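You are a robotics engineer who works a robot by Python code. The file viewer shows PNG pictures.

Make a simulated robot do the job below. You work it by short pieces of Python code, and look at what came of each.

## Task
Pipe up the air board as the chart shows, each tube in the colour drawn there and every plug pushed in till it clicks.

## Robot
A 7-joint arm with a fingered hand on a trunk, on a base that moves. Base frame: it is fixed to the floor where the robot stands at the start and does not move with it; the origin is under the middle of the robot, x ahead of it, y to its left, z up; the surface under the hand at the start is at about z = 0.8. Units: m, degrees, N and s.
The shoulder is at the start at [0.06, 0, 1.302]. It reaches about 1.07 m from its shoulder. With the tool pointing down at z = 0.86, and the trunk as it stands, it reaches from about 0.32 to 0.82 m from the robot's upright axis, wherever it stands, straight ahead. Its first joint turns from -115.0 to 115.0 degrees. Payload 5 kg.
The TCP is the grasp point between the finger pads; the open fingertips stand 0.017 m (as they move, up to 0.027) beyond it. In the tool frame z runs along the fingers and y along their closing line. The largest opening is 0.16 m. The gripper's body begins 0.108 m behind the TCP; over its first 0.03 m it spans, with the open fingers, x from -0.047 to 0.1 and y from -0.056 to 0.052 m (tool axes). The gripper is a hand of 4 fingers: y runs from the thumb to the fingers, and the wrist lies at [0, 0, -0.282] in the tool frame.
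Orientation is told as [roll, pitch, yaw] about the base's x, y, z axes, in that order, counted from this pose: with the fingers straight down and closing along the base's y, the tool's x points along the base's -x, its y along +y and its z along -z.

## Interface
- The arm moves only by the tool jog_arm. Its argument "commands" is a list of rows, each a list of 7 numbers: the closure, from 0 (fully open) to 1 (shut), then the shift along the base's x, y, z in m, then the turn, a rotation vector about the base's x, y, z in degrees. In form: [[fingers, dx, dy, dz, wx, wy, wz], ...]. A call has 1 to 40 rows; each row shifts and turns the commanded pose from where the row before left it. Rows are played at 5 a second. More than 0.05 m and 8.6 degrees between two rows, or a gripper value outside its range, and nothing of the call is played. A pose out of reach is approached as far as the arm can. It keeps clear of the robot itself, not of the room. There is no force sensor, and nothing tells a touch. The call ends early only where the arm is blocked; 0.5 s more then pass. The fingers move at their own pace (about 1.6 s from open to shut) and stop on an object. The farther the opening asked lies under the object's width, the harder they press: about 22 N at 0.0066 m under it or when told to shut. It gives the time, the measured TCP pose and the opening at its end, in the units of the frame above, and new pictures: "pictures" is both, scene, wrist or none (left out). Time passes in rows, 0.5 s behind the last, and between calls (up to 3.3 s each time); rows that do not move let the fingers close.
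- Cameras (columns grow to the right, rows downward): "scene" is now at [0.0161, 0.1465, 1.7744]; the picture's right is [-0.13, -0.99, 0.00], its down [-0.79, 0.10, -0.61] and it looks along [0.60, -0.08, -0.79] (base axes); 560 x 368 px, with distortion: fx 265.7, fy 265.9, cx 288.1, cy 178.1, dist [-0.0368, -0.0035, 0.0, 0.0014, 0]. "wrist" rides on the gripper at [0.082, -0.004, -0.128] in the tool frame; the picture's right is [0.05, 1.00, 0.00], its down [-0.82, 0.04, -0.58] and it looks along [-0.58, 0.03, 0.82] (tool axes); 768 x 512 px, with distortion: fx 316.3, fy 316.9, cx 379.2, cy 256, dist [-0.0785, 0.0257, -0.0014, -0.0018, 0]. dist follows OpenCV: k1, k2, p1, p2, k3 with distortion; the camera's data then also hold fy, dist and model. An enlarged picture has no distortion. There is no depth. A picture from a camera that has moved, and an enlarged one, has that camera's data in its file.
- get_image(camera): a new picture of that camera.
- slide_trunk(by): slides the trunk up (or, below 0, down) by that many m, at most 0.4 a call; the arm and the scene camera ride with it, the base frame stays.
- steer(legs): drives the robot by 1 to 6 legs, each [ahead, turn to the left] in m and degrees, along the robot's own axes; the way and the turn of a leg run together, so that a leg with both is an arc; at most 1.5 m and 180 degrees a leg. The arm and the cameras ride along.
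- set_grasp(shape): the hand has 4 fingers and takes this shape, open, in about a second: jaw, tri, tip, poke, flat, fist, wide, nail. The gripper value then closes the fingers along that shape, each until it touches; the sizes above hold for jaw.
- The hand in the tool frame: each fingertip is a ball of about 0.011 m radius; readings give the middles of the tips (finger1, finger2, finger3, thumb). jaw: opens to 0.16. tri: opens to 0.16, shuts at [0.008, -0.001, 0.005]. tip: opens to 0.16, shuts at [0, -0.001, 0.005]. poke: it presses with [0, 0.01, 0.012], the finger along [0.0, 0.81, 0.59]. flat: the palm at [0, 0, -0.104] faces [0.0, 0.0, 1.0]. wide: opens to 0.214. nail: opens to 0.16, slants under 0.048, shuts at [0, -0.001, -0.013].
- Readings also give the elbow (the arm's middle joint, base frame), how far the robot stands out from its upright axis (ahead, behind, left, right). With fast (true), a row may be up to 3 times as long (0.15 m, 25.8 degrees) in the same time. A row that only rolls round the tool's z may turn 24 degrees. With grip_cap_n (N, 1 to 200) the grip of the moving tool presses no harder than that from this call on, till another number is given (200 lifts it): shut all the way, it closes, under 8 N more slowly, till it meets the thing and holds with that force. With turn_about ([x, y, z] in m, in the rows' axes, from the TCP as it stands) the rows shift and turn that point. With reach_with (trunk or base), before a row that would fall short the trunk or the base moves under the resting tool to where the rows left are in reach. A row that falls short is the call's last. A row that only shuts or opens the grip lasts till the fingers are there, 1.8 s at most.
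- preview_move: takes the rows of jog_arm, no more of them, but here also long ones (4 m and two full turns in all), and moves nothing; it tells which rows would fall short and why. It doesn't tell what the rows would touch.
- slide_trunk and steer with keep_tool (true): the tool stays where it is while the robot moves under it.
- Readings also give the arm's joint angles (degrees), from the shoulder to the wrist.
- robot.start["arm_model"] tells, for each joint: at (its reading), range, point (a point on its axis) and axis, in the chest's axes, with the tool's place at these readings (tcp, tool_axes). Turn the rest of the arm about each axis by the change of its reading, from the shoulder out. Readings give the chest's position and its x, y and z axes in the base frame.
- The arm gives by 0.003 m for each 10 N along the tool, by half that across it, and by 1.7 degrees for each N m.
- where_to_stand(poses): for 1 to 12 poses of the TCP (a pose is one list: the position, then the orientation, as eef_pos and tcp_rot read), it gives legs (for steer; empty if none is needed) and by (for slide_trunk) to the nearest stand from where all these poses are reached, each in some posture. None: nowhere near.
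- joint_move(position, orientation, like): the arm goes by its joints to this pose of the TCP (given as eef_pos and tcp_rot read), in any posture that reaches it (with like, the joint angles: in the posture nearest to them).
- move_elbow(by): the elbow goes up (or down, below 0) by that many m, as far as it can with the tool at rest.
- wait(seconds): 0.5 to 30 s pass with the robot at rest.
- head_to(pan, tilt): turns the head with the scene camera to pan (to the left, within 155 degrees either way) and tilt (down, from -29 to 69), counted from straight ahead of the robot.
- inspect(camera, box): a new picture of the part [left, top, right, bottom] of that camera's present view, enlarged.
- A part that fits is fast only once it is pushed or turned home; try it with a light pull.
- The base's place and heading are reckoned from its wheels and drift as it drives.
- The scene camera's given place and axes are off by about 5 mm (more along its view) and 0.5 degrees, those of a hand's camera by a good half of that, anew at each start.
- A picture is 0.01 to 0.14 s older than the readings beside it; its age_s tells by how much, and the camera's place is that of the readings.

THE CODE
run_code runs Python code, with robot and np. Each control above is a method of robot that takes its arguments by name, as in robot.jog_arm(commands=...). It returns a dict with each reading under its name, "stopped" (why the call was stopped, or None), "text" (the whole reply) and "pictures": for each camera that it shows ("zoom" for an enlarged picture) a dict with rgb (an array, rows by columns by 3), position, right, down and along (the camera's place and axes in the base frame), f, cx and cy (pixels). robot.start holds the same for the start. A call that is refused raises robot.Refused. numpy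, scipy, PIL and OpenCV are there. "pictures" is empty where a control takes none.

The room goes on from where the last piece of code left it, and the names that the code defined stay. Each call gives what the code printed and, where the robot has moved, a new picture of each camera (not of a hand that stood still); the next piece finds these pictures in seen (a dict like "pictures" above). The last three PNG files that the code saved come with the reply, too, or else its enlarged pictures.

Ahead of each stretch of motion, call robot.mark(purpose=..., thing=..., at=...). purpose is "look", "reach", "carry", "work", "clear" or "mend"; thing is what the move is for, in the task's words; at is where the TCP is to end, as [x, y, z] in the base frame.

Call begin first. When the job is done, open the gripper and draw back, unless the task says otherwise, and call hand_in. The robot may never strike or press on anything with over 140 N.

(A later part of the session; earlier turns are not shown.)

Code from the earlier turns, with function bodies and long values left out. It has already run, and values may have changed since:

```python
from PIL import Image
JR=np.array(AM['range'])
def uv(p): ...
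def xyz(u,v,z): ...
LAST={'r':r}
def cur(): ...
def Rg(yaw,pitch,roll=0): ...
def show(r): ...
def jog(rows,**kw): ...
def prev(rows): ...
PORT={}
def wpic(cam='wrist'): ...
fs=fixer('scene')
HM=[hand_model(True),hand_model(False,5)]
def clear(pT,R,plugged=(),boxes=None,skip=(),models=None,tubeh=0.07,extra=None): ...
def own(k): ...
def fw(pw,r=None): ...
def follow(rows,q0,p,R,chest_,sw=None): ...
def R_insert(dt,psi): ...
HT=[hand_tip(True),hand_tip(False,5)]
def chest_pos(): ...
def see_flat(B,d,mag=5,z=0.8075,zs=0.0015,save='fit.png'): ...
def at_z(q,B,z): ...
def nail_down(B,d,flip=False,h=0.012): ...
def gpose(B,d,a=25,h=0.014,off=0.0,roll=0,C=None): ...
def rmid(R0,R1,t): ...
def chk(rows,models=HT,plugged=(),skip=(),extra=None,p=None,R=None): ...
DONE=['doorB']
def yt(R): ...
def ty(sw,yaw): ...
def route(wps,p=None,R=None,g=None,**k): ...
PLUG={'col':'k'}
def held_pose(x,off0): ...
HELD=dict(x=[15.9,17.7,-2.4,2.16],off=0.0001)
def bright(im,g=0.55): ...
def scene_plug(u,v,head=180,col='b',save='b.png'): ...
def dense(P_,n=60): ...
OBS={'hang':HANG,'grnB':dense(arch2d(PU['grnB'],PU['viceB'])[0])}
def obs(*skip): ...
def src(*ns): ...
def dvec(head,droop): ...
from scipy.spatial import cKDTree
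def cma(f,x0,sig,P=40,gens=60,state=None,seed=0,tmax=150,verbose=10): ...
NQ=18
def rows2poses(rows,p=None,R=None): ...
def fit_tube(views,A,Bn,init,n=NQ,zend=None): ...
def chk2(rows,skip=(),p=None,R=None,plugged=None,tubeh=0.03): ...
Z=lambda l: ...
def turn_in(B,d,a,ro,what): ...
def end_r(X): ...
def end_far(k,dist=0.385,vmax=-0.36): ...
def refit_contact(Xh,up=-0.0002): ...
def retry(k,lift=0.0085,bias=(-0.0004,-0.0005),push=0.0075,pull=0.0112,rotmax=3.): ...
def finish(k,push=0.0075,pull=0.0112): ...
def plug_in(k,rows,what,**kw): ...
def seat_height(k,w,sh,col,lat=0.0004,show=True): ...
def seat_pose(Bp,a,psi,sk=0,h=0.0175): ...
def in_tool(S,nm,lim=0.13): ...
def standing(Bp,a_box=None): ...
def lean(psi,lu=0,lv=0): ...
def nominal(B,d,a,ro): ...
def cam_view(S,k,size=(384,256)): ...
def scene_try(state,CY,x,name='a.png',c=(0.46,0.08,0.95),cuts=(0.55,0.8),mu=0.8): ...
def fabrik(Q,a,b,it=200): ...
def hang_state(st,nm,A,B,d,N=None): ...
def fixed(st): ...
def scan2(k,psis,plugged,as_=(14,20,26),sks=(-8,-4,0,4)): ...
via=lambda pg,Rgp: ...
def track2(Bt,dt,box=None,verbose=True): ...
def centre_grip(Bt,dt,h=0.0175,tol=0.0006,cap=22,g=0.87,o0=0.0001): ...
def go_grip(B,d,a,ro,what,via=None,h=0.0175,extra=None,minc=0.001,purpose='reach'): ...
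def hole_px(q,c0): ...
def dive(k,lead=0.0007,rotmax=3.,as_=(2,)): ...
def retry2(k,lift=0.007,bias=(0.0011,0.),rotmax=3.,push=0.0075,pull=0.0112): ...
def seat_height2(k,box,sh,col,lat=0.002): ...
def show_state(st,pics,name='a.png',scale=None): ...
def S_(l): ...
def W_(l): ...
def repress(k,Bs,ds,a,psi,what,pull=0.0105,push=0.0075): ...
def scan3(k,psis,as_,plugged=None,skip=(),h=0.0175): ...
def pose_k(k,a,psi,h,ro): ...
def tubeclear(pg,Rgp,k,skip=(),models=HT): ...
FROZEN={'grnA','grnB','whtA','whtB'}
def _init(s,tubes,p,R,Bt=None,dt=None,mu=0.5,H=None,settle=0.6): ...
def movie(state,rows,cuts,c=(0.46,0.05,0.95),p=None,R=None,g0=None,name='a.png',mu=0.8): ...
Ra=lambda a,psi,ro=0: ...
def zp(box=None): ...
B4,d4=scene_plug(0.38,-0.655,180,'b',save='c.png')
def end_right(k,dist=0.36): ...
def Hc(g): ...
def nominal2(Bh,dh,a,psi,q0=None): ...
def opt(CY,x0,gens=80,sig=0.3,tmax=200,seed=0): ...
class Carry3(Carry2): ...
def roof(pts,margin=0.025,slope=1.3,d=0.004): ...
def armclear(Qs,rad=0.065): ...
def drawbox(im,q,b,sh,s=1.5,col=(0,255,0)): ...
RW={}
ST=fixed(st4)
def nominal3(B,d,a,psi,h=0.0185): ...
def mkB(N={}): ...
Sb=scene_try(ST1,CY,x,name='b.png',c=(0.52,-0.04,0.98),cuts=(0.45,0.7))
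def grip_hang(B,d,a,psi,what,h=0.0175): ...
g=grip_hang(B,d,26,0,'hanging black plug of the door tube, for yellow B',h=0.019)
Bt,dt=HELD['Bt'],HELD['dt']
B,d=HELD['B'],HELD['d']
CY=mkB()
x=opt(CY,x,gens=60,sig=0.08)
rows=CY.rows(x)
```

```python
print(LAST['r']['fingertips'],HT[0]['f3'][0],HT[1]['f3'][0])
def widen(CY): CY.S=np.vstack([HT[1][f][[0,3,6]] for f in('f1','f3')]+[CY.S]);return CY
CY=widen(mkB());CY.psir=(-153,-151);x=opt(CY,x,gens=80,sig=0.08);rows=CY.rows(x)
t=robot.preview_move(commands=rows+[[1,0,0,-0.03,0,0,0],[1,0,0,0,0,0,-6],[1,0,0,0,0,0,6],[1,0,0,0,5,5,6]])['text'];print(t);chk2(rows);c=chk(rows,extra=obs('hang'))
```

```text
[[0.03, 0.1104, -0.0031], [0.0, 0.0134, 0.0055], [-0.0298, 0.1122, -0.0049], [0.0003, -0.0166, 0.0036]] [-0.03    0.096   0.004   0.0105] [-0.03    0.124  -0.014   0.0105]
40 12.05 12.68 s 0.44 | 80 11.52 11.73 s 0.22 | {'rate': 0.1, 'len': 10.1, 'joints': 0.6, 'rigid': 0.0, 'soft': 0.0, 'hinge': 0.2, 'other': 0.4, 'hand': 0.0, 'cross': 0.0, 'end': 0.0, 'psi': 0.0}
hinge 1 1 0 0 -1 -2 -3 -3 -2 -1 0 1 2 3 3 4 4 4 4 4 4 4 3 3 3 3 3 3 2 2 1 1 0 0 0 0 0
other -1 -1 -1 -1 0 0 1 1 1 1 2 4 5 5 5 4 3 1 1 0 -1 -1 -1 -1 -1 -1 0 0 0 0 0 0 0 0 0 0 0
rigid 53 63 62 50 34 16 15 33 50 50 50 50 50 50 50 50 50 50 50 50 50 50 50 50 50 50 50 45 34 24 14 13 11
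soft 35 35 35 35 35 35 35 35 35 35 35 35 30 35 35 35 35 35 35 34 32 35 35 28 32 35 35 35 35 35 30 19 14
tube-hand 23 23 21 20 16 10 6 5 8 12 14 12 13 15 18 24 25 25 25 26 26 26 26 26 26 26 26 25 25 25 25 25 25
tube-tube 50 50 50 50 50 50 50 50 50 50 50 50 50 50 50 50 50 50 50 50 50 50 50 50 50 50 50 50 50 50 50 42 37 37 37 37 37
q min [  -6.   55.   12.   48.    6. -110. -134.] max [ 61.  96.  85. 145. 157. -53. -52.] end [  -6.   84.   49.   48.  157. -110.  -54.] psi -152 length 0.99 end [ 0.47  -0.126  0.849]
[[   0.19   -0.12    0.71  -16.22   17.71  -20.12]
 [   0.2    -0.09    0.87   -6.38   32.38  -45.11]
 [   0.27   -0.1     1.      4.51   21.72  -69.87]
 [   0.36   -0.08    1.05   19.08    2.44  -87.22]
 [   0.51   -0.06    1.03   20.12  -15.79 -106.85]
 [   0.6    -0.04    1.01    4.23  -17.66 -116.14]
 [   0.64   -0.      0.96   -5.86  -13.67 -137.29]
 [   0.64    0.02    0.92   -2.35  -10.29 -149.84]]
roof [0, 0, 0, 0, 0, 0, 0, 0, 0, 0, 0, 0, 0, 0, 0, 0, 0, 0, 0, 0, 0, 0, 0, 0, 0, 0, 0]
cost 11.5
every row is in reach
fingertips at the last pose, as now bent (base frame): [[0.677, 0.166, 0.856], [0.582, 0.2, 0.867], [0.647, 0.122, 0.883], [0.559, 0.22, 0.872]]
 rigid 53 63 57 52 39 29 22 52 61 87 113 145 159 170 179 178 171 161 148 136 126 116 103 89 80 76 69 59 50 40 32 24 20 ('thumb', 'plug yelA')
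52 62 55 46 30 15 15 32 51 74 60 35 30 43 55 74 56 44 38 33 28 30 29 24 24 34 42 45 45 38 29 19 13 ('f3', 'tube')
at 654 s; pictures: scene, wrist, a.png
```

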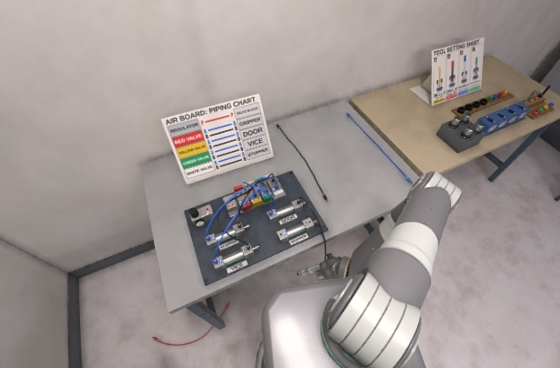

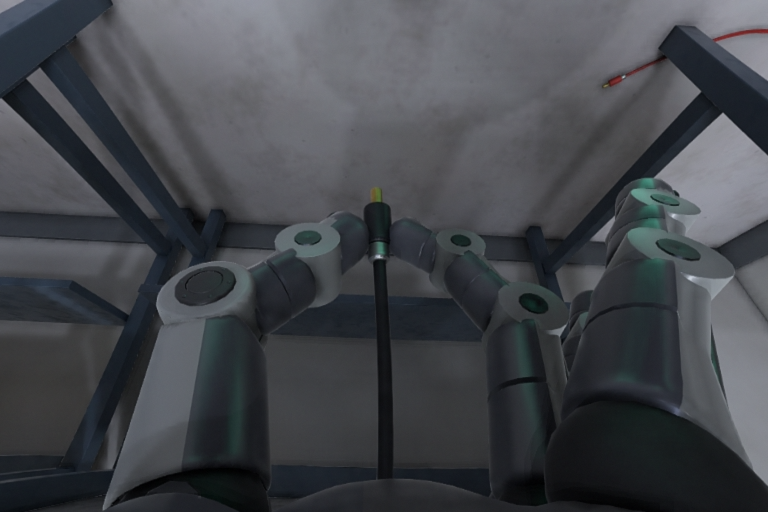

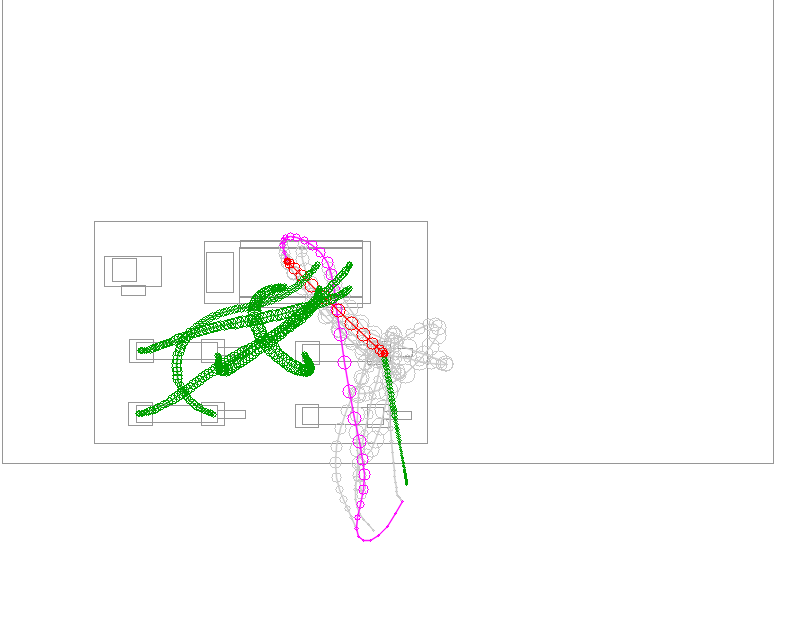

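```python
PLUG['col']='k';PLUG['dark']=36
ok=plug_in('yelB',rows,'black plug into yellow valve B');print(ok,DONE)
```

```text
t 660.6 stop None uvz [0.6111 0.0233 0.9035] rot [3.8, -25.0, -135.8] open 0.0092 q [-4.5, 85.2, 53.0, 50.0, 152.7, -111.1, -51.9] chest [-0.076, 0.0017, 1.2913]
t 660.6 sc 63 n [37, 43, 13] h 17.06 a 26.5 skew -0.7 y 1.22
seen ['yelB', 'P', 'redA', 'redB'] shift [ 1.94  0.36 -1.19] sd [0.21 0.24 0.3 ] chi 4.0
tip-hole fwd -0.70 left -1.21 up 10.16 | tilt pin fwd -1.1 left 2.9 | gap 23.04
t 662.0 sc 65 n [37, 44, 16] h 17.08 a 26.6 skew -0.7 y 1.25
tip-hole fwd -0.17 left -0.81 up 2.22 | tilt pin fwd -0.9 left 2.5 | gap 15.10
t 663.4 sc 49 n [42, 15] h 17.04 a 24.3 skew -0.7 y 1.29
tip-hole fwd 0.16 left 0.29 up -3.63 | tilt pin fwd 1.3 left 2.3 | gap 9.26
t 664.5 sc 19 n [32, 12] h 16.86 a 22.9 skew -2.7 y 1.94
tip-hole fwd 0.46 left 0.15 up -14.15 | tilt pin fwd 2.5 left 0.3 | gap -1.26
t 665.5 sc 31 n [40, 12] h 16.85 a 23.5 skew -2.4 y 1.76
tip-hole fwd 0.67 left 0.07 up -13.18 | tilt pin fwd 1.8 left 0.4 | gap -0.29
pull: plug moved 0.97 mm, hand rose 0.98 mm; t 665.5
False ['doorB', 'grnB', 'viceB', 'viceA', 'whtB', 'stopB', 'whtA', 'grnA', 'stopA', 'doorA', 'yelA']
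at 666 s; pictures: scene, wrist, fit.png
```

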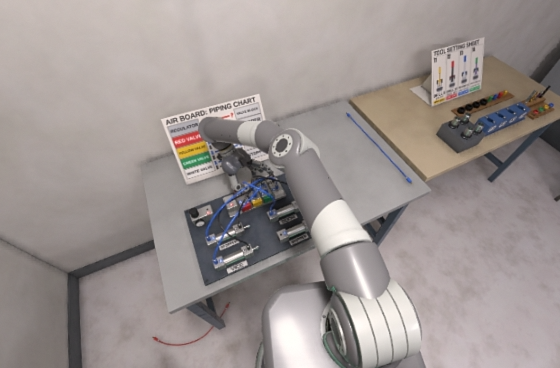

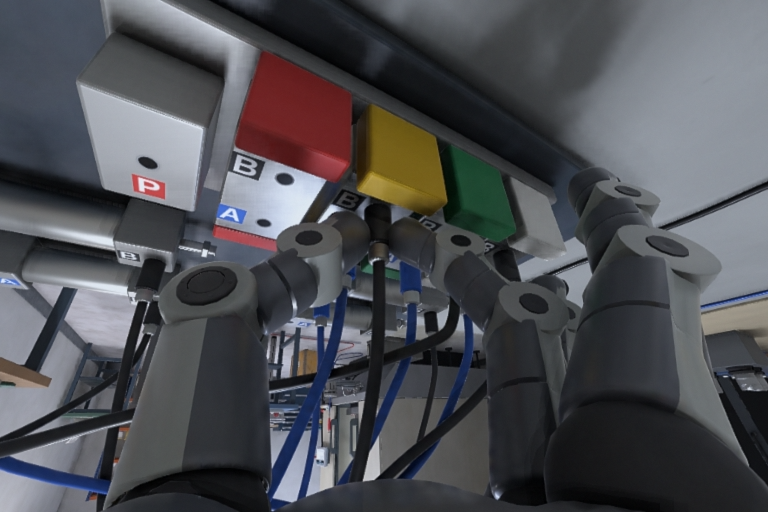

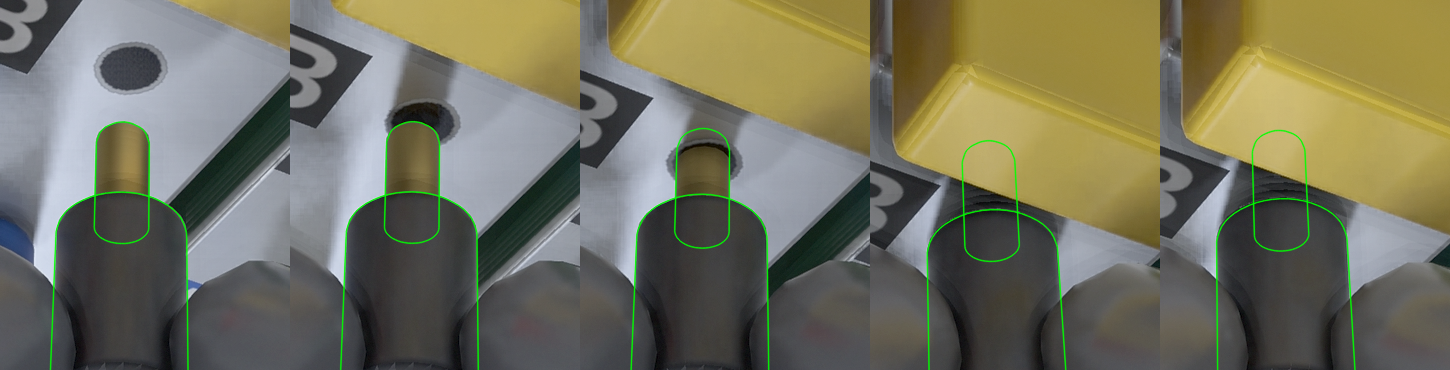

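```python
z=robot.inspect(camera='wrist',box=[314,170,442,255])['pictures']['zoom'];Image.fromarray(bright(z['rgb'],0.55)).resize((1152,768)).save('a.png')
w=fw(wpic());zs=fs(robot.inspect(camera='scene',box=[195,150,325,235])['pictures']['zoom']);show_state(dict(ST,doorB=Sb.state()['doorB']),[zs,w],'b.png');print(LAST['r']['eef_pos'],LAST['Xh']-PORT['yelB'])
```

```text
[0.5747, 0.2087, 0.8796] [ 0.0008 -0.0009 -0.0015]
at 666 s; pictures: a.png, b.png
```

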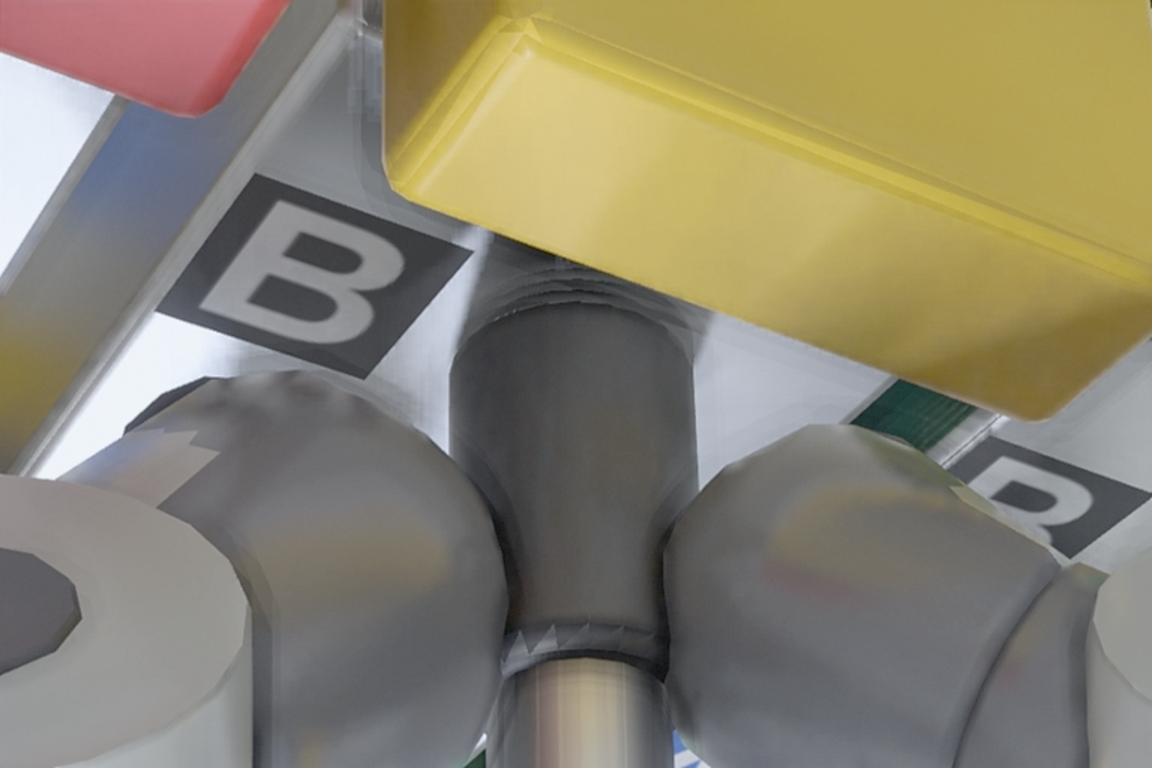

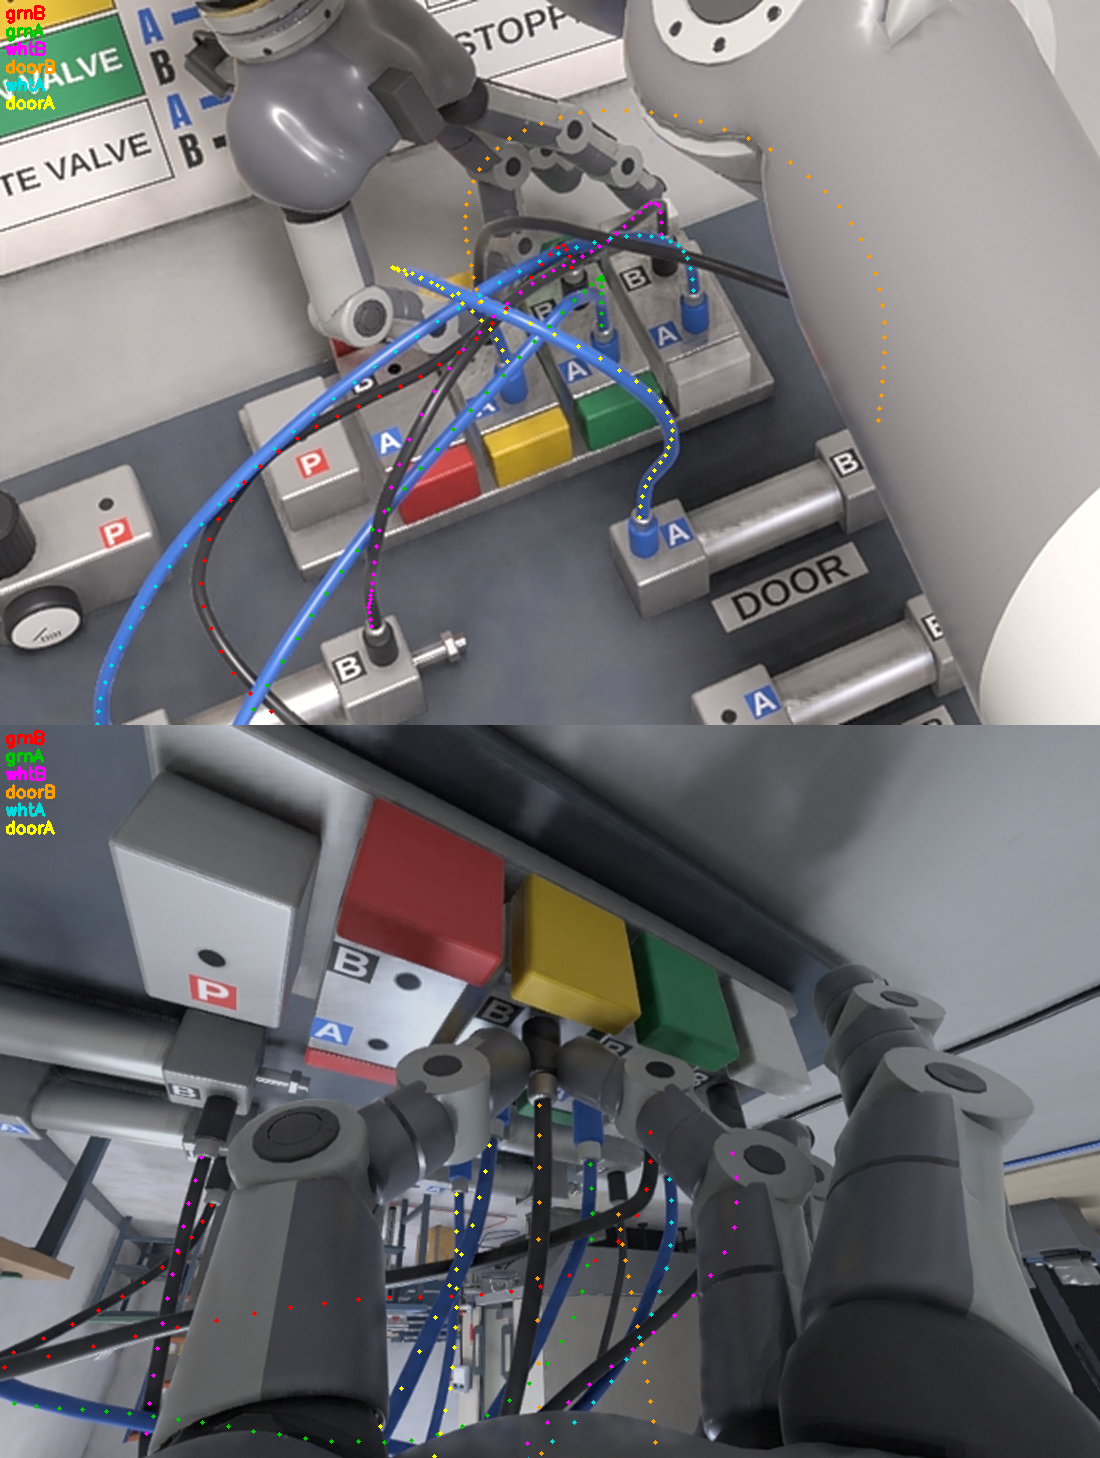

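```python
DONE.append('yelB')
Q=fit_tube([(zs,S_([(480,285),(485,235),(520,222),(570,228),(640,248),(720,272),(785,292)])),(w,W_([(541,1110),(541,1200),(535,1280),(522,1360),(512,1410),(620,1205),(620,1260),(610,1320),(603,1355)]))],'doorB','yelB',Sb.state()['doorB'][2]-np.outer(np.sin(np.linspace(0,np.pi,NQ+1))**2,[0.05,-0.02,0.02]));print(Q.round(3)[::2])
ST['doorB']=('doorB','yelB',Q);ST=fixed(ST);FROZEN.add('doorB');OBS.pop('hang',None);OBS['doorB']=dense(Q,80)[4:-4]
p,R=cur();p0=p+[0,0,-0.003];f=R[:,2]*[1,1,0];f/=np.linalg.norm(f);pn,Rn=nail_down(B4,d4);hov=pn+[0,0,0.06]
out=[(p0-0.004*f+[0,0,0.012],R,0.85),(p0-0.035*f+[0,0,0.04],R,0.85),(xyz(0.675,0.02,0.99),lean(-140,-10,-8),0.8)]
for nm,mid in {'a':[(xyz(0.66,-0.15,1.04),lean(-105,0,0),0.7),(xyz(0.52,-0.42,1.0),lean(-50,0,0),0.6)],'b':[(xyz(0.66,-0.15,1.04),lean(-105,5,10),0.7),(xyz(0.50,-0.42,1.0),lean(-50,0,12),0.6)],'c':[(xyz(0.66,-0.15,1.04),lean(-105,0,-15),0.7),(xyz(0.50,-0.42,1.0),lean(-50,10,-15),0.6)]}.items():
    rows=[[0.86,0,0,-0.003,0,0,0]]+route(out+mid+[(hov,Rn,0.6)],p=p0,R=R,g=0.86,step=0.042,rstep=8);RW[nm]=rows;print(nm);prev(rows);Qs=follow(rows,LAST['r']['joint angles'],p,R,chest_pos());print(Qs.round(0)[::5].astype(int),Qs[-1].round(0))
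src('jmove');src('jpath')
```

```text
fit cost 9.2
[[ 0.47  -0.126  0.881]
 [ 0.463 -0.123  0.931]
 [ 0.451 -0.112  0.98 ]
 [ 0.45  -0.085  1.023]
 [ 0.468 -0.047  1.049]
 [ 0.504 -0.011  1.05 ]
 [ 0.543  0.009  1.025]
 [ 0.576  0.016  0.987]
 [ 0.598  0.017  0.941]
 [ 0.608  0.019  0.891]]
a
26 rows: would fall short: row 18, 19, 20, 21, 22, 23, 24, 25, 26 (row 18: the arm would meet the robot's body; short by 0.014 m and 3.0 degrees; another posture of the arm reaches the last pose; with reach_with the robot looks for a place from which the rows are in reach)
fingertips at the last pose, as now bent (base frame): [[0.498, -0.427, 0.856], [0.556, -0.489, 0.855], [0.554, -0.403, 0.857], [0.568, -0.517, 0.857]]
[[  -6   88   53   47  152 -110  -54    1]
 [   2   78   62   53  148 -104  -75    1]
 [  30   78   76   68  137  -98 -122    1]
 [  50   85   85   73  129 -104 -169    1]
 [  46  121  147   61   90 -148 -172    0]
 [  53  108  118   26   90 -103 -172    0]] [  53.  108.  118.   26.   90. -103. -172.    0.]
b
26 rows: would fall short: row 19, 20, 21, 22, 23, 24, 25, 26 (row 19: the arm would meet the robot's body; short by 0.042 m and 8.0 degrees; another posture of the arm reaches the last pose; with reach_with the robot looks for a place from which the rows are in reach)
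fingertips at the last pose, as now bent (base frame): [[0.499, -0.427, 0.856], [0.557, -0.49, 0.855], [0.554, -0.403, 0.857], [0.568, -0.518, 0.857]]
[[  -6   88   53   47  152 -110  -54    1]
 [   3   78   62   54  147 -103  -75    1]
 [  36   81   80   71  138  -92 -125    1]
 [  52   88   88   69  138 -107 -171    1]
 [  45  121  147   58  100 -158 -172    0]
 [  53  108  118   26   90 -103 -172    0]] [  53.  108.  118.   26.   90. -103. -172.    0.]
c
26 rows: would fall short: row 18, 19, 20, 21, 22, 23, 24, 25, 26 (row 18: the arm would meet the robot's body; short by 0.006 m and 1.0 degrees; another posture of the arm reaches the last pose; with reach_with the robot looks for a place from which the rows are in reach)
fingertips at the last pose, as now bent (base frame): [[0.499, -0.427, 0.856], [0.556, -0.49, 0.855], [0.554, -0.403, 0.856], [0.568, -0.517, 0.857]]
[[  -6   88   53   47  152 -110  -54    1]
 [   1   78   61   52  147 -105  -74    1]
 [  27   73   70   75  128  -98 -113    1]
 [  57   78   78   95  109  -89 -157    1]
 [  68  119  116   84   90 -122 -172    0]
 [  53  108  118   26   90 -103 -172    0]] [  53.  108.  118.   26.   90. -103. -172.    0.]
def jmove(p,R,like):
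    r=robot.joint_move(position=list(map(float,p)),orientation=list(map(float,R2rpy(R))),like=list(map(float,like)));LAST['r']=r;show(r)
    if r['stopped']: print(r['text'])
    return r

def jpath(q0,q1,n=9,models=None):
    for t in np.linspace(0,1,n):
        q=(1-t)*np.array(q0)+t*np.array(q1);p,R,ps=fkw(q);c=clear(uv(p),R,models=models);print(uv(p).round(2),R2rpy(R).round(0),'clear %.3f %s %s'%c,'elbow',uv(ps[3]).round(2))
at 666 s; pictures: scene, wrist
```

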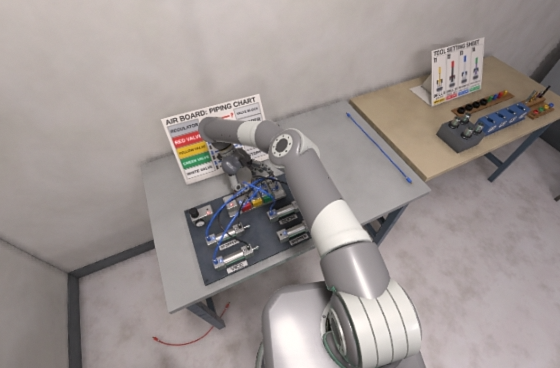

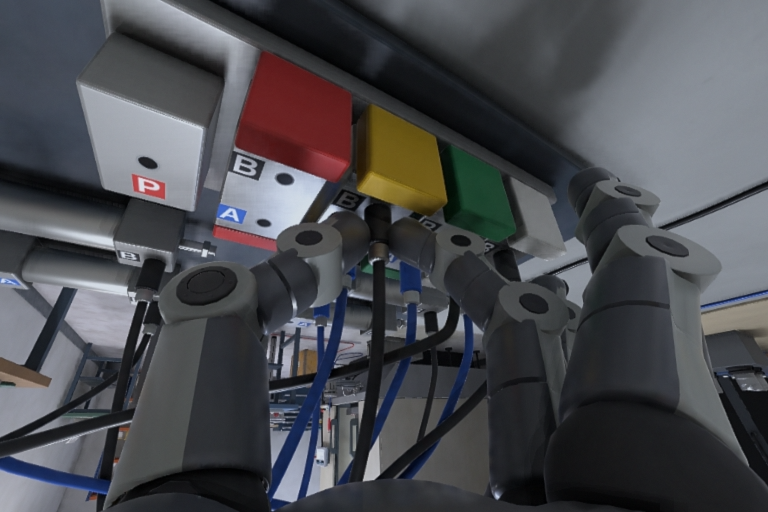

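```python
PLUG['dark']=34
B2,d2=scene_plug(0.475,-0.258,180,'k',save='b.png');pn,Rn=nail_down(B2,d2,True);hov=pn+[0,0,0.06];print(uv(pn),yt(Rn))
print(clear(uv(pn)+[0,0,0.003],Rn,DONE,models=HM,extra=obs(),skip=[(f_,'table') for f_ in('thumb','f1','f2','f3')]))
rows=[[0.86,0,0,-0.003,0,0,0]]+route(out[:2]+[(xyz(0.68,0.0,0.985),lean(-155,-15,-5),0.8),(xyz(0.665,-0.16,1.0),lean(-165,-8,0),0.7),(xyz(0.54,-0.265,0.95),lean(-175,-2,0),0.6),(hov,Rn,0.6)],p=p0,R=R,g=0.86,step=0.04,rstep=8)
prev(rows);chk2(rows);chk(rows,extra=obs());Qs=follow(rows,LAST['r']['joint angles'],p,R,chest_pos());print(Qs.round(0)[::4].astype(int),Qs[-1].round(0));armclear(Qs)
S=movie(ST,rows,(4,9),c=(0.58,-0.08,0.95))
```

```text
no pin seen
B [ 0.464  -0.258   0.8073] yaw 18.0
[ 0.479  -0.2592  0.7972] (array([ 0., -0.]), np.float64(-162.0))
(np.float64(0.013531403435261921), 'thumb', 'plate')
18 rows: every row is in reach
fingertips at the last pose, as now bent (base frame): [[0.593, -0.178, 0.856], [0.54, -0.112, 0.855], [0.536, -0.198, 0.857], [0.53, -0.083, 0.857]]
 rigid -2 6 29 57 85 102 105 107 108 115 120 128 137 129 106 76 48 37 ('f2', 'plug yelB')
-1 7 27 41 59 74 87 82 88 102 114 126 134 118 95 76 57 41 ('f2', 'bcap')
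[[  -6   88   53   47  152 -110  -54    1]
 [  -7   84   57   33  159 -117  -59    1]
 [  14   78   59   49  153 -103  -65    1]
 [  36   72   59   75  143  -84  -64    1]
 [  48   73   53   95  125  -62  -56    1]] [ 48.  74.  52.  96. 122. -60. -55.   1.]
 arm 83 94 102 127 160 184 197 210 223 237 247 251 248 236 212 185 157 144 | elbow [ 0.17 -0.33  1.38] wrist [ 0.48 -0.26  1.14]
 tension 0.0 0.0 0.0 0.0
 tension 0.0 0.0 0.0 0.0 0.0
 tension 0.0 0.0 0.0 0.0 0.0 0.0 0.0 0.0 0.0
at 666 s; pictures: scene, wrist, b.png, a.png
```

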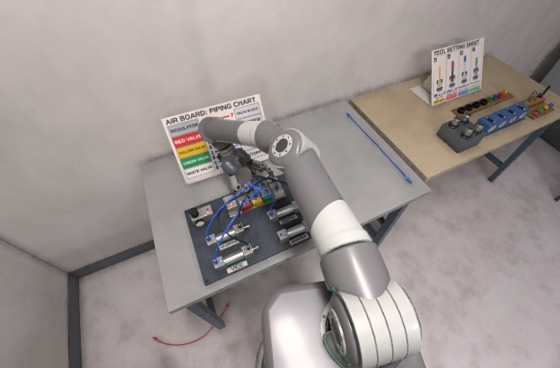

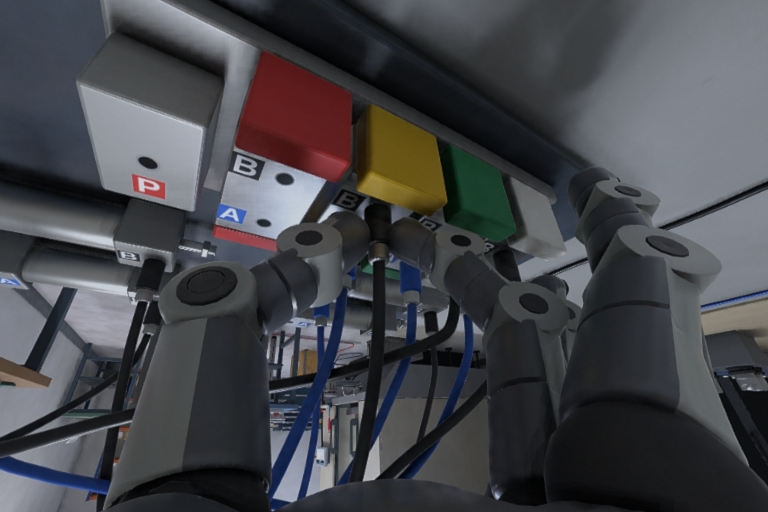

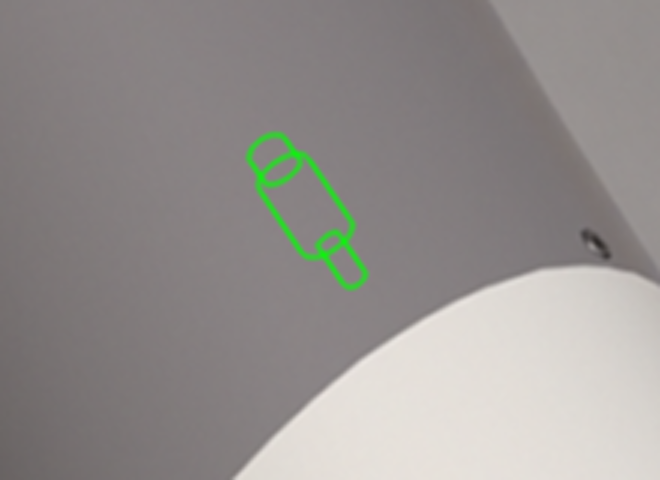

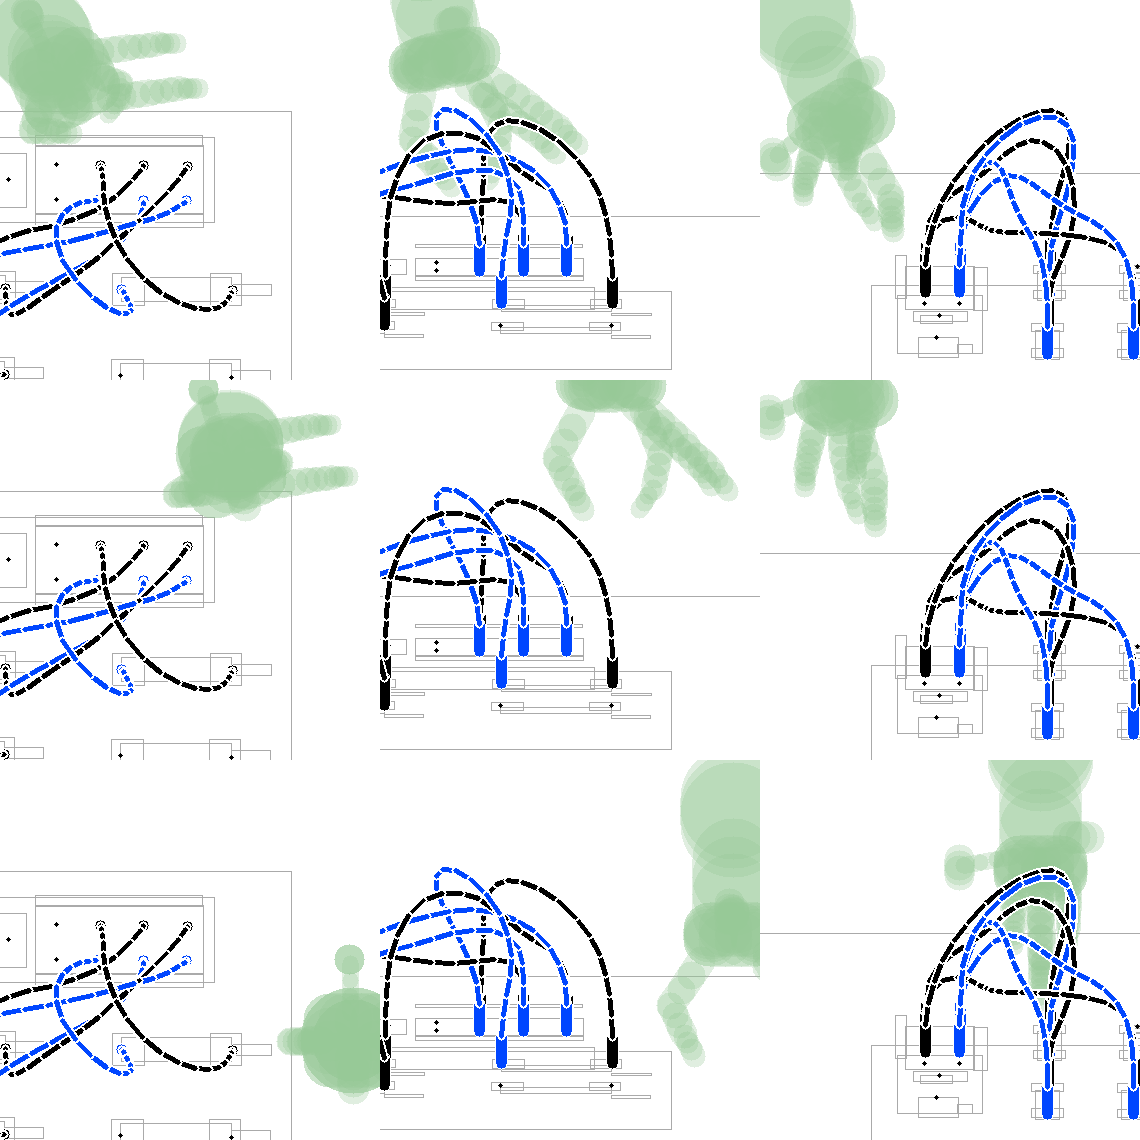

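```python
def chain(q,p,R,segs,ch=None):
    out=[];ch=chest_pos() if ch is None else ch
    for wps in segs:
        rows=route(wps,p=p,R=R,g=1,step=0.035,rstep=8);Qs=follow(rows,q,p,R,ch);q=Qs[-1][:7];out.append(Qs)
        p=wps[-1][0];R=ty(*wps[-1][1]) if isinstance(wps[-1][1],tuple) else wps[-1][1]
    return out
def margin(Qs): Qs=np.vstack(Qs);return np.minimum(Qs[:,:7]-JR[:,0],JR[:,1]-Qs[:,:7]).min(0).round(0),Qs[:,7].min()
q_h=Qs[-1][:7];pe=xyz(0.217,-0.345,0.794);Re=Rg(-162+8,0)
c1=chain(q_h,hov,Rn,[[(pn,Rn,1)],[(xyz(0.36,-0.32,0.825),Re,1),(pe,Re,1)]]);q_e=c1[-1][-1][:7];print(q_e.round(0))
Be=xyz(0.219,-0.345,0.759);de=dvec(8,33);pg,Rgp=gpose(Be,de,22,h=0.0175,roll=20);sw,yw=yt(Rgp);print(sw,yw);pa=pg+0.03*Rgp[:,0]
Bt_,dt_=Rgp.T@(Be-pg),Rgp.T@de;Ri=R_insert(dt_,75);pi_=PORT['gripB']-Ri@Bt_
rng=np.random.default_rng(0);best=[]
for it in range(150):
    w1=np.r_[rng.uniform([0.15,-0.36,0.84],[0.24,-0.15,0.92]),rng.uniform(-30,30,2)];w2=np.r_[rng.uniform([0.15,-0.36,0.84],[0.24,-0.15,0.92]),rng.uniform(-30,30,2)];y0=-154
    f1,f2=np.sort(rng.uniform(0.1,0.8,2))
    T=lambda w_,f_:(xyz(*w_[:3]),(yt(lean(0,w_[3],w_[4]))[0],y0+f_*(yw-y0)),0.6)
    wps=[(pe+[0,0,0.035],(np.zeros(2),y0+5),0.4),T(w1,f1),T(w2,f2),(pa+[0,0,0.03],(sw*0.8,yw-15),0.7),(pg,(sw,yw),0.8)]
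    cc=chain(q_e,pe,Re,[wps,[(xyz(0.3,-0.27,0.9),rmid(Rgp,Ri,0.5),1),(pi_,Ri,1)]]);m,ok=margin(cc)
    best.append((m.min() if ok else -1,len(cc[0]),w1.round(2).tolist(),w2.round(2).tolist(),round(f1,2),round(f2,2),cc[0][-1][:7].round(0).tolist(),cc[1][-1][:7].round(0).tolist()))
for b in sorted(best,key=lambda b:-b[0])[:8]: print(b)
```

```text
[ 79.  72.  42. 118.  97. -46. -71.]
[-0.1519  0.625 ] 42.238179565551995
(np.float64(0.0), 30, [0.23, -0.27, 0.92, 28.44, 0.22], [0.22, -0.17, 0.88, 21.83, 12.09], np.float64(0.31), np.float64(0.64), [4.0, 79.0, -25.0, 86.0, -7.0, 59.0, -172.0], [54.0, 62.0, 43.0, 120.0, -54.0, 29.0, -172.0])
(np.float64(0.0), 29, [0.22, -0.24, 0.85, 20.51, -4.92], [0.19, -0.33, 0.85, 1.33, 4.12], np.float64(0.46), np.float64(0.53), [4.0, 79.0, -25.0, 86.0, -7.0, 59.0, -172.0], [54.0, 62.0, 43.0, 120.0, -54.0, 29.0, -172.0])
(np.float64(0.0), 32, [0.22, -0.31, 0.84, 6.11, -21.21], [0.15, -0.19, 0.87, 21.93, 14.64], np.float64(0.16), np.float64(0.24), [15.0, 75.0, -10.0, 86.0, -28.0, 60.0, -158.0], [54.0, 62.0, 43.0, 120.0, -54.0, 29.0, -172.0])
(np.float64(0.0), 29, [0.17, -0.26, 0.87, 19.92, -1.85], [0.2, -0.28, 0.9, 11.34, 11.15], np.float64(0.38), np.float64(0.64), [8.0, 77.0, -20.0, 86.0, -14.0, 59.0, -167.0], [54.0, 62.0, 43.0, 120.0, -54.0, 29.0, -172.0])
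(np.float64(0.0), 30, [0.22, -0.36, 0.89, 5.68, -23.67], [0.2, -0.2, 0.88, 10.37, 12.52], np.float64(0.24), np.float64(0.75), [4.0, 79.0, -25.0, 86.0, -7.0, 59.0, -172.0], [54.0, 62.0, 43.0, 120.0, -54.0, 29.0, -172.0])
(np.float64(0.0), 32, [0.24, -0.3, 0.89, 15.59, -21.2], [0.23, -0.25, 0.92, 23.38, 26.85], np.float64(0.23), np.float64(0.68), [19.0, 75.0, -5.0, 86.0, -36.0, 61.0, -153.0], [54.0, 62.0, 43.0, 120.0, -54.0, 29.0, -172.0])
(np.float64(0.0), 36, [0.23, -0.29, 0.87, -28.22, 12.05], [0.16, -0.35, 0.89, 28.1, -26.15], np.float64(0.26), np.float64(0.63), [4.0, 79.0, -25.0, 86.0, -7.0, 59.0, -172.0], [54.0, 62.0, 43.0, 120.0, -54.0, 29.0, -172.0])
(np.float64(0.0), 34, [0.22, -0.25, 0.84, -16.64, -17.52], [0.23, -0.26, 0.9, 24.37, -6.41], np.float64(0.58), np.float64(0.75), [4.0, 79.0, -25.0, 86.0, -7.0, 59.0, -172.0], [54.0, 62.0, 43.0, 120.0, -54.0, 29.0, -172.0])
at 666 s; pictures: none, as the robot has not moved
```

```python
p,R=cur();pn4,Rn4=nail_down(B4,d4);hov4=pn4+[0,0,0.06];y1=yt(Rn4)[1]
pre=[(p0-0.004*f+[0,0,0.012],R,0.85),(p0-0.035*f+[0,0,0.04],R,0.85),(xyz(0.675,0.0,1.0),lean(-148,-12,-5),0.8)]
rows0=route(pre,p=p0,R=R,g=0.86,step=0.04,rstep=8);q1=follow(rows0,LAST['r']['joint angles'],p0,R,chest_pos())[-1][:7];y0=yt(pre[-1][1])[1];print(q1.round(0),y0,y1)
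def mkw(z):
    ws=[]
    for j in range(2):
        a=z[6*j:6*j+6];ws.append((xyz(*a[:3]),(yt(lean(0,a[3],a[4]))[0],a[5]),0.6))
    return [(xyz(0.64,-0.15,1.05),(yt(lean(0,z[12],z[13]))[0],z[14]),0.7)]+ws+[(hov4,(np.zeros(2),y1),0.6)]
def cost1(z,detail=False):
    wps=mkw(z);rows=route(wps,p=pre[-1][0],R=pre[-1][1],g=0.8,step=0.045,rstep=8);Qs=follow(rows,q1,pre[-1][0],pre[-1][1],chest_pos());m=np.minimum(Qs[:,:7]-JR[:,0],JR[:,1]-Qs[:,:7]);dq=np.abs(np.diff(Qs[:,:7],axis=0))
    c=len(rows)+np.maximum(8-m,0).sum()*0.5+(1-Qs[:,7]).sum()*5+np.maximum(Qs[-1,4]+40,0)*0.3+np.maximum(Qs[-1,5]+20,0)*0.3+np.maximum(dq-22,0).sum()*0.2
    for j in range(2): a=z[6*j:6*j+3];c+=max(0.9-a[2],0)*300+max(a[1]+0.22,0)*300+max(0.2-a[0],0)*300
    if detail: print(Qs.round(0)[::2].astype(int))
    return c
z0=np.array([0.48,-0.28,1.02,25,-20,-70,0.38,-0.42,0.95,35,-30,-20,0,-5,-115.]);sg=np.array([.06,.05,.05,15,15,25]*2+[8,8,15])
Sx=cma(lambda X:np.array([cost1(z) for z in X]),z0,sg,P=20,gens=40,tmax=200,verbose=5);z=Sx['best'][1];print(z.round(2));print(cost1(z,True))
```

```text
[   1.   79.   60.   47.  154. -109.  -65.] -130.0 22.006846922970556
5 32.00 48.01 s 1.01 | 10 30.00 34.50 s 0.84 | 15 27.00 31.60 s 0.68 | 20 27.00 29.00 s 0.52 | 25 26.00 28.00 s 0.38 | 30 26.00 27.00 s 0.29 | 35 26.00 27.00 s 0.26 | 40 26.00 26.08 s 0.20 | [   0.48   -0.28    0.97   51.97  -31.37  -64.13    0.39   -0.41    0.98   50.38  -10.29  -23.56    6.12  -32.81 -102.46]
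[[   2   77   59   50  152 -109  -66    1]
 [   6   71   57   63  141 -106  -70    1]
 [  14   65   57   80  126  -99  -74    1]
 [  26   61   58  100  104  -87  -76    1]
 [  36   60   54  119   74  -79  -64    1]
 [  47   64   45  132   41  -83  -54    1]
 [  57   59   34  135   11  -69  -59    1]
 [  65   52   28  131  -21  -48  -60    1]
 [  71   50   27  123  -51  -32  -56    1]
 [  70   51   26  111  -86  -20  -39    1]
 [  52   53    7   96 -117  -29   -5    1]
 [  39   63   -9   76 -130  -44   16    1]
 [  36   81  -18   42 -137  -68   37    1]]
26.0
at 666 s; pictures: none, as the robot has not moved
```

```python
_c1=cost1
def cost2(z,detail=False):
    wps=mkw(z);rows=route(wps,p=pre[-1][0],R=pre[-1][1],g=0.8,step=0.045,rstep=8);Qs=follow(rows,q1,pre[-1][0],pre[-1][1],chest_pos());m=np.minimum(Qs[:,:7]-JR[:,0],JR[:,1]-Qs[:,:7]);dq=np.abs(np.diff(Qs[:,:7],axis=0))
    c=len(rows)+np.maximum(10-m,0).sum()*0.5+(1-Qs[:,7]).sum()*5+np.maximum(Qs[-1,4]+40,0)*0.3+np.maximum(-110-Qs[-1,4],0)*0.15+np.maximum(Qs[-1,5]+20,0)*0.3+np.maximum(dq-18,0).sum()*0.2+np.maximum(Qs[:,5]+28,0).sum()*0.1
    for j in range(2): a=z[6*j:6*j+3];c+=max(0.93-a[2],0)*300+max(a[1]+0.24,0)*300+max(0.2-a[0],0)*300
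    if detail: print(Qs.round(0)[::2].astype(int))
    return c
Sx=cma(lambda X:np.array([cost2(z) for z in X]),z,sg*0.6,P=20,gens=50,tmax=200,verbose=10);z=Sx['best'][1];print(z.round(2));print(cost2(z,True))
rows=[[0.86,0,0,-0.003,0,0,0]]+route(pre+mkw(z),p=p0,R=R,g=0.86,step=0.043,rstep=8);prev(rows);chk2(rows);chk(rows,extra=obs());Qs=follow(rows,LAST['r']['joint angles'],p,R,chest_pos());print(Qs[-1].round(0));armclear(Qs)
```

```text
10 28.00 29.00 s 0.51 | 20 28.00 28.00 s 0.24 | 30 27.00 27.38 s 0.23 | 40 27.00 27.00 s 0.12 | 50 27.00 27.00 s 0.06 | [   0.45   -0.28    0.95   60.52  -37.88  -60.94    0.41   -0.46    0.95   52.42   -9.8   -24.87    9.04  -34.32 -110.74]
[[   2   77   59   51  151 -108  -65    1]
 [   8   69   56   67  138 -102  -65    1]
 [  15   62   54   85  122  -94  -66    1]
 [  25   58   53  105   98  -83  -62    1]
 [  30   57   47  123   71  -83  -46    1]
 [  33   64   35  133   48  -99  -31    1]
 [  36   68   19  134   27 -108  -29    1]
 [  34   58    0  129   -4  -84  -29    1]
 [  34   55  -12  116  -37  -68  -19    1]
 [  31   57  -21  104  -55  -60  -14    1]
 [  27   62  -28   91  -73  -57   -5    1]
 [  25   70  -35   74  -89  -60    9    1]
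 [  26   80  -41   53 -102  -69   25    1]
 [  34   94  -44   21 -109  -85   44    1]]
27.0
32 rows: every row is in reach
fingertips at the last pose, as now bent (base frame): [[0.499, -0.427, 0.856], [0.556, -0.49, 0.855], [0.554, -0.403, 0.857], [0.568, -0.517, 0.857]]
 rigid -2 7 35 66 100 119 124 127 130 137 143 141 127 104 93 88 73 59 87 110 112 114 116 116 112 105 96 86 74 61 48 41 ('f2', 'plug yelB')
-1 8 31 45 63 73 77 78 82 88 89 71 43 14 0 4 42 58 86 117 122 123 124 121 116 108 94 81 68 57 47 41 ('f2', 'bcap')
[  34.   94.  -44.   21. -108.  -85.   44.    1.]
 arm 83 95 106 144 190 218 224 219 203 180 153 120 91 72 75 99 134 166 196 227 246 263 277 287 294 298 299 298 295 289 279 273 | elbow [ 0.2  -0.31  1.24] wrist [ 0.38 -0.65  1.14]
at 666 s; pictures: scene, wrist
```

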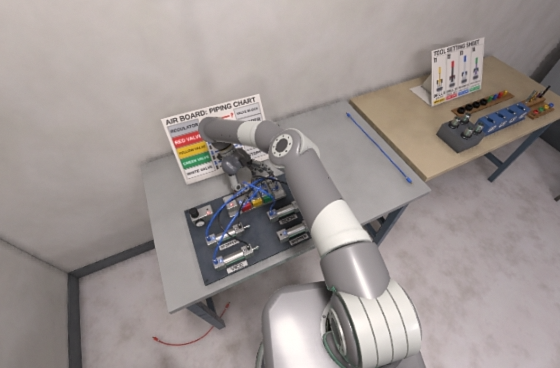

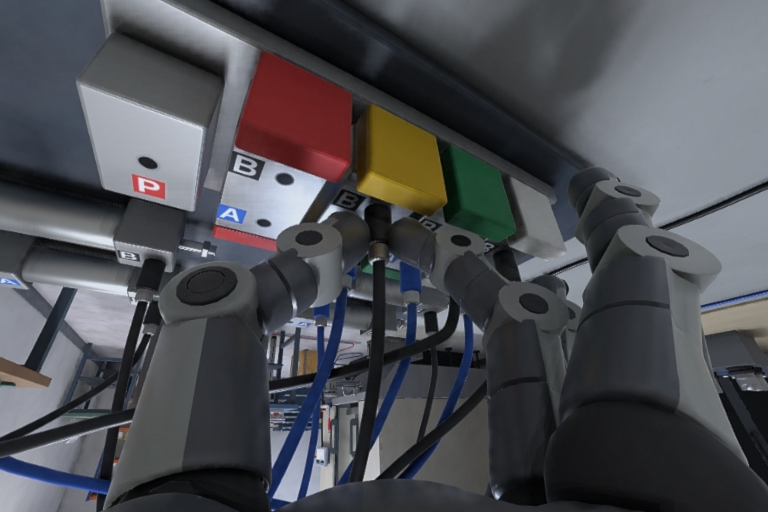

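```python
hov4=pn4+[0,0,0.06+0.085];TREE=cKDTree(obs());HS=np.vstack([HT[1][k_][::2] for k_ in HT[1]])
def tubegap(rows,p_,R_):
    PR=rows2poses(rows,p_,R_);C=np.array([a+HS[:,:3]@b.T for a,b in PR]);return (TREE.query(C.reshape(-1,3),distance_upper_bound=0.15)[0].reshape(C.shape[:2]).clip(0,0.15)-HS[:,3]).min(1)
def cost3(z,detail=False):
    rows=route(mkw(z),p=pre[-1][0],R=pre[-1][1],g=0.8,step=0.045,rstep=8);return cost2(z,detail)+np.maximum(0.045-tubegap(rows,pre[-1][0],pre[-1][1]),0).sum()*150
z[1]-=0.05;z[7]-=0.03
Sx=cma(lambda X:np.array([cost3(z) for z in X]),z,sg*0.5,P=20,gens=50,tmax=200,verbose=10);z=Sx['best'][1];print(z.round(2));print(cost3(z,True))
rows=[[0.86,0,0,-0.003,0,0,0]]+route(pre+mkw(z),p=p0,R=R,g=0.86,step=0.043,rstep=8);t=prev(rows);chk2(rows);chk(rows,extra=obs());Qs=follow(rows,LAST['r']['joint angles'],p,R,chest_pos());print(Qs[-1].round(0));armclear(Qs)
print(follow([[1,0,0,-0.03,0,0,0]]*2,Qs[-1][:7],pn4+[0,0,0.06],Rn4,chest_pos()-[0,0,0.085]).round(0))
```

```text
10 29.09 31.02 s 0.87 | 20 29.00 29.82 s 0.43 | 30 29.00 29.00 s 0.22 | 40 29.00 29.00 s 0.10 | [   0.53   -0.37    0.97   59.53  -46.    -72.72    0.35   -0.51    0.98   56.99  -17.93  -17.15    8.18  -36.87 -117.21]
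[[   2   77   59   51  152 -108  -65    1]
 [   6   69   54   66  140 -103  -62    1]
 [  12   62   52   83  124  -95  -59    1]
 [  22   57   50  103   98  -83  -54    1]
 [  28   58   43  115   69  -81  -41    1]
 [  33   64   34  120   44  -89  -31    1]
 [  37   66   22  119   25  -92  -31    1]
 [  39   60    9  122    5  -83  -34    1]
 [  43   55   -4  120  -20  -76  -33    1]
 [  43   54  -13  114  -39  -73  -32    1]
 [  38   54  -22  107  -50  -66  -33    1]
 [  31   56  -29   97  -67  -58  -25    1]
 [  26   61  -36   84  -87  -57   -6    1]
 [  24   71  -42   63 -103  -68   17    1]
 [  30   83  -43   34 -110  -87   40    1]]
29.0
34 rows: every row is in reach
fingertips at the last pose, as now bent (base frame): [[0.499, -0.427, 0.941], [0.557, -0.489, 0.94], [0.554, -0.403, 0.942], [0.568, -0.517, 0.942]]
 rigid -2 7 35 66 99 118 123 127 128 134 143 143 142 133 117 99 77 99 121 124 129 138 148 152 156 158 151 145 141 139 136 132 128 126 ('f2', 'plug yelB')
-1 8 31 44 63 73 78 77 80 86 89 88 77 49 34 40 47 79 121 123 128 138 155 158 156 146 138 132 127 125 124 124 126 126 ('f2', 'bcap')
[  29.   83.  -43.   34. -109.  -87.   40.    1.]
 arm 83 95 106 143 189 217 222 217 202 175 148 118 83 54 38 43 70 111 164 207 232 259 284 303 315 326 336 344 351 355 358 361 360 354 | elbow [ 0.23 -0.3   1.31] wrist [ 0.38 -0.65  1.22]
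[[  30.   86.  -43.   31. -109.  -85.   40.    1.]
 [  32.   89.  -43.   27. -109.  -84.   41.    1.]]
at 666 s; pictures: scene, wrist
```

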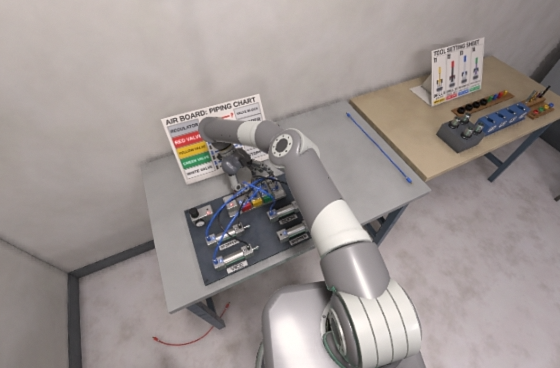

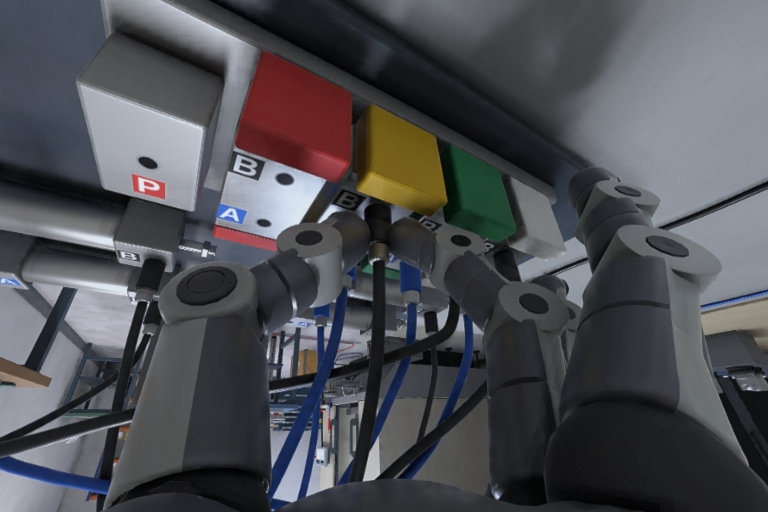

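```python
robot.mark(purpose='reach',thing='blue tube for red A - gripper A',at=list(map(float,pn4)))
r=jog(rows,grip_cap_n=22)
if not r['stopped'] and np.linalg.norm(cur()[0]-hov4)<0.01:
    r=robot.slide_trunk(by=-0.085);LAST['r']=r;show(r)
    PLUG['col']='b';B,d,yaw,q=see_flat(B4,d4);B=at_z(q,B,0.8073);print(uv(B))
    zs=fs(robot.inspect(camera='scene',box=[170,150,330,255])['pictures']['zoom']);show_state(ST,[zs],'b.png')
```

```text
t 672.8 stop None uvz [ 0.3782 -0.6522  0.9457] rot [0.4, 0.1, 22.2] open 0.0626 q [32.1, 81.1, -33.8, 32.6, -119.7, -85.8, 42.3] chest [-0.0777, -0.0, 1.2903]
t 674.4 stop None uvz [ 0.3793 -0.6511  0.8596] rot [0.4, 0.0, 22.2] open 0.0626 q [32.1, 80.8, -33.2, 33.1, -120.3, -85.3, 42.1] chest [-0.0755, -0.0001, 1.2068]
score 152 B [ 0.3701 -0.6448  0.8076] d [-0.9989  0.0479 -0.0014] yaw 15.3
[ 0.3703 -0.6448  0.8073]
at 674 s; pictures: scene, wrist, fit.png, b.png
```

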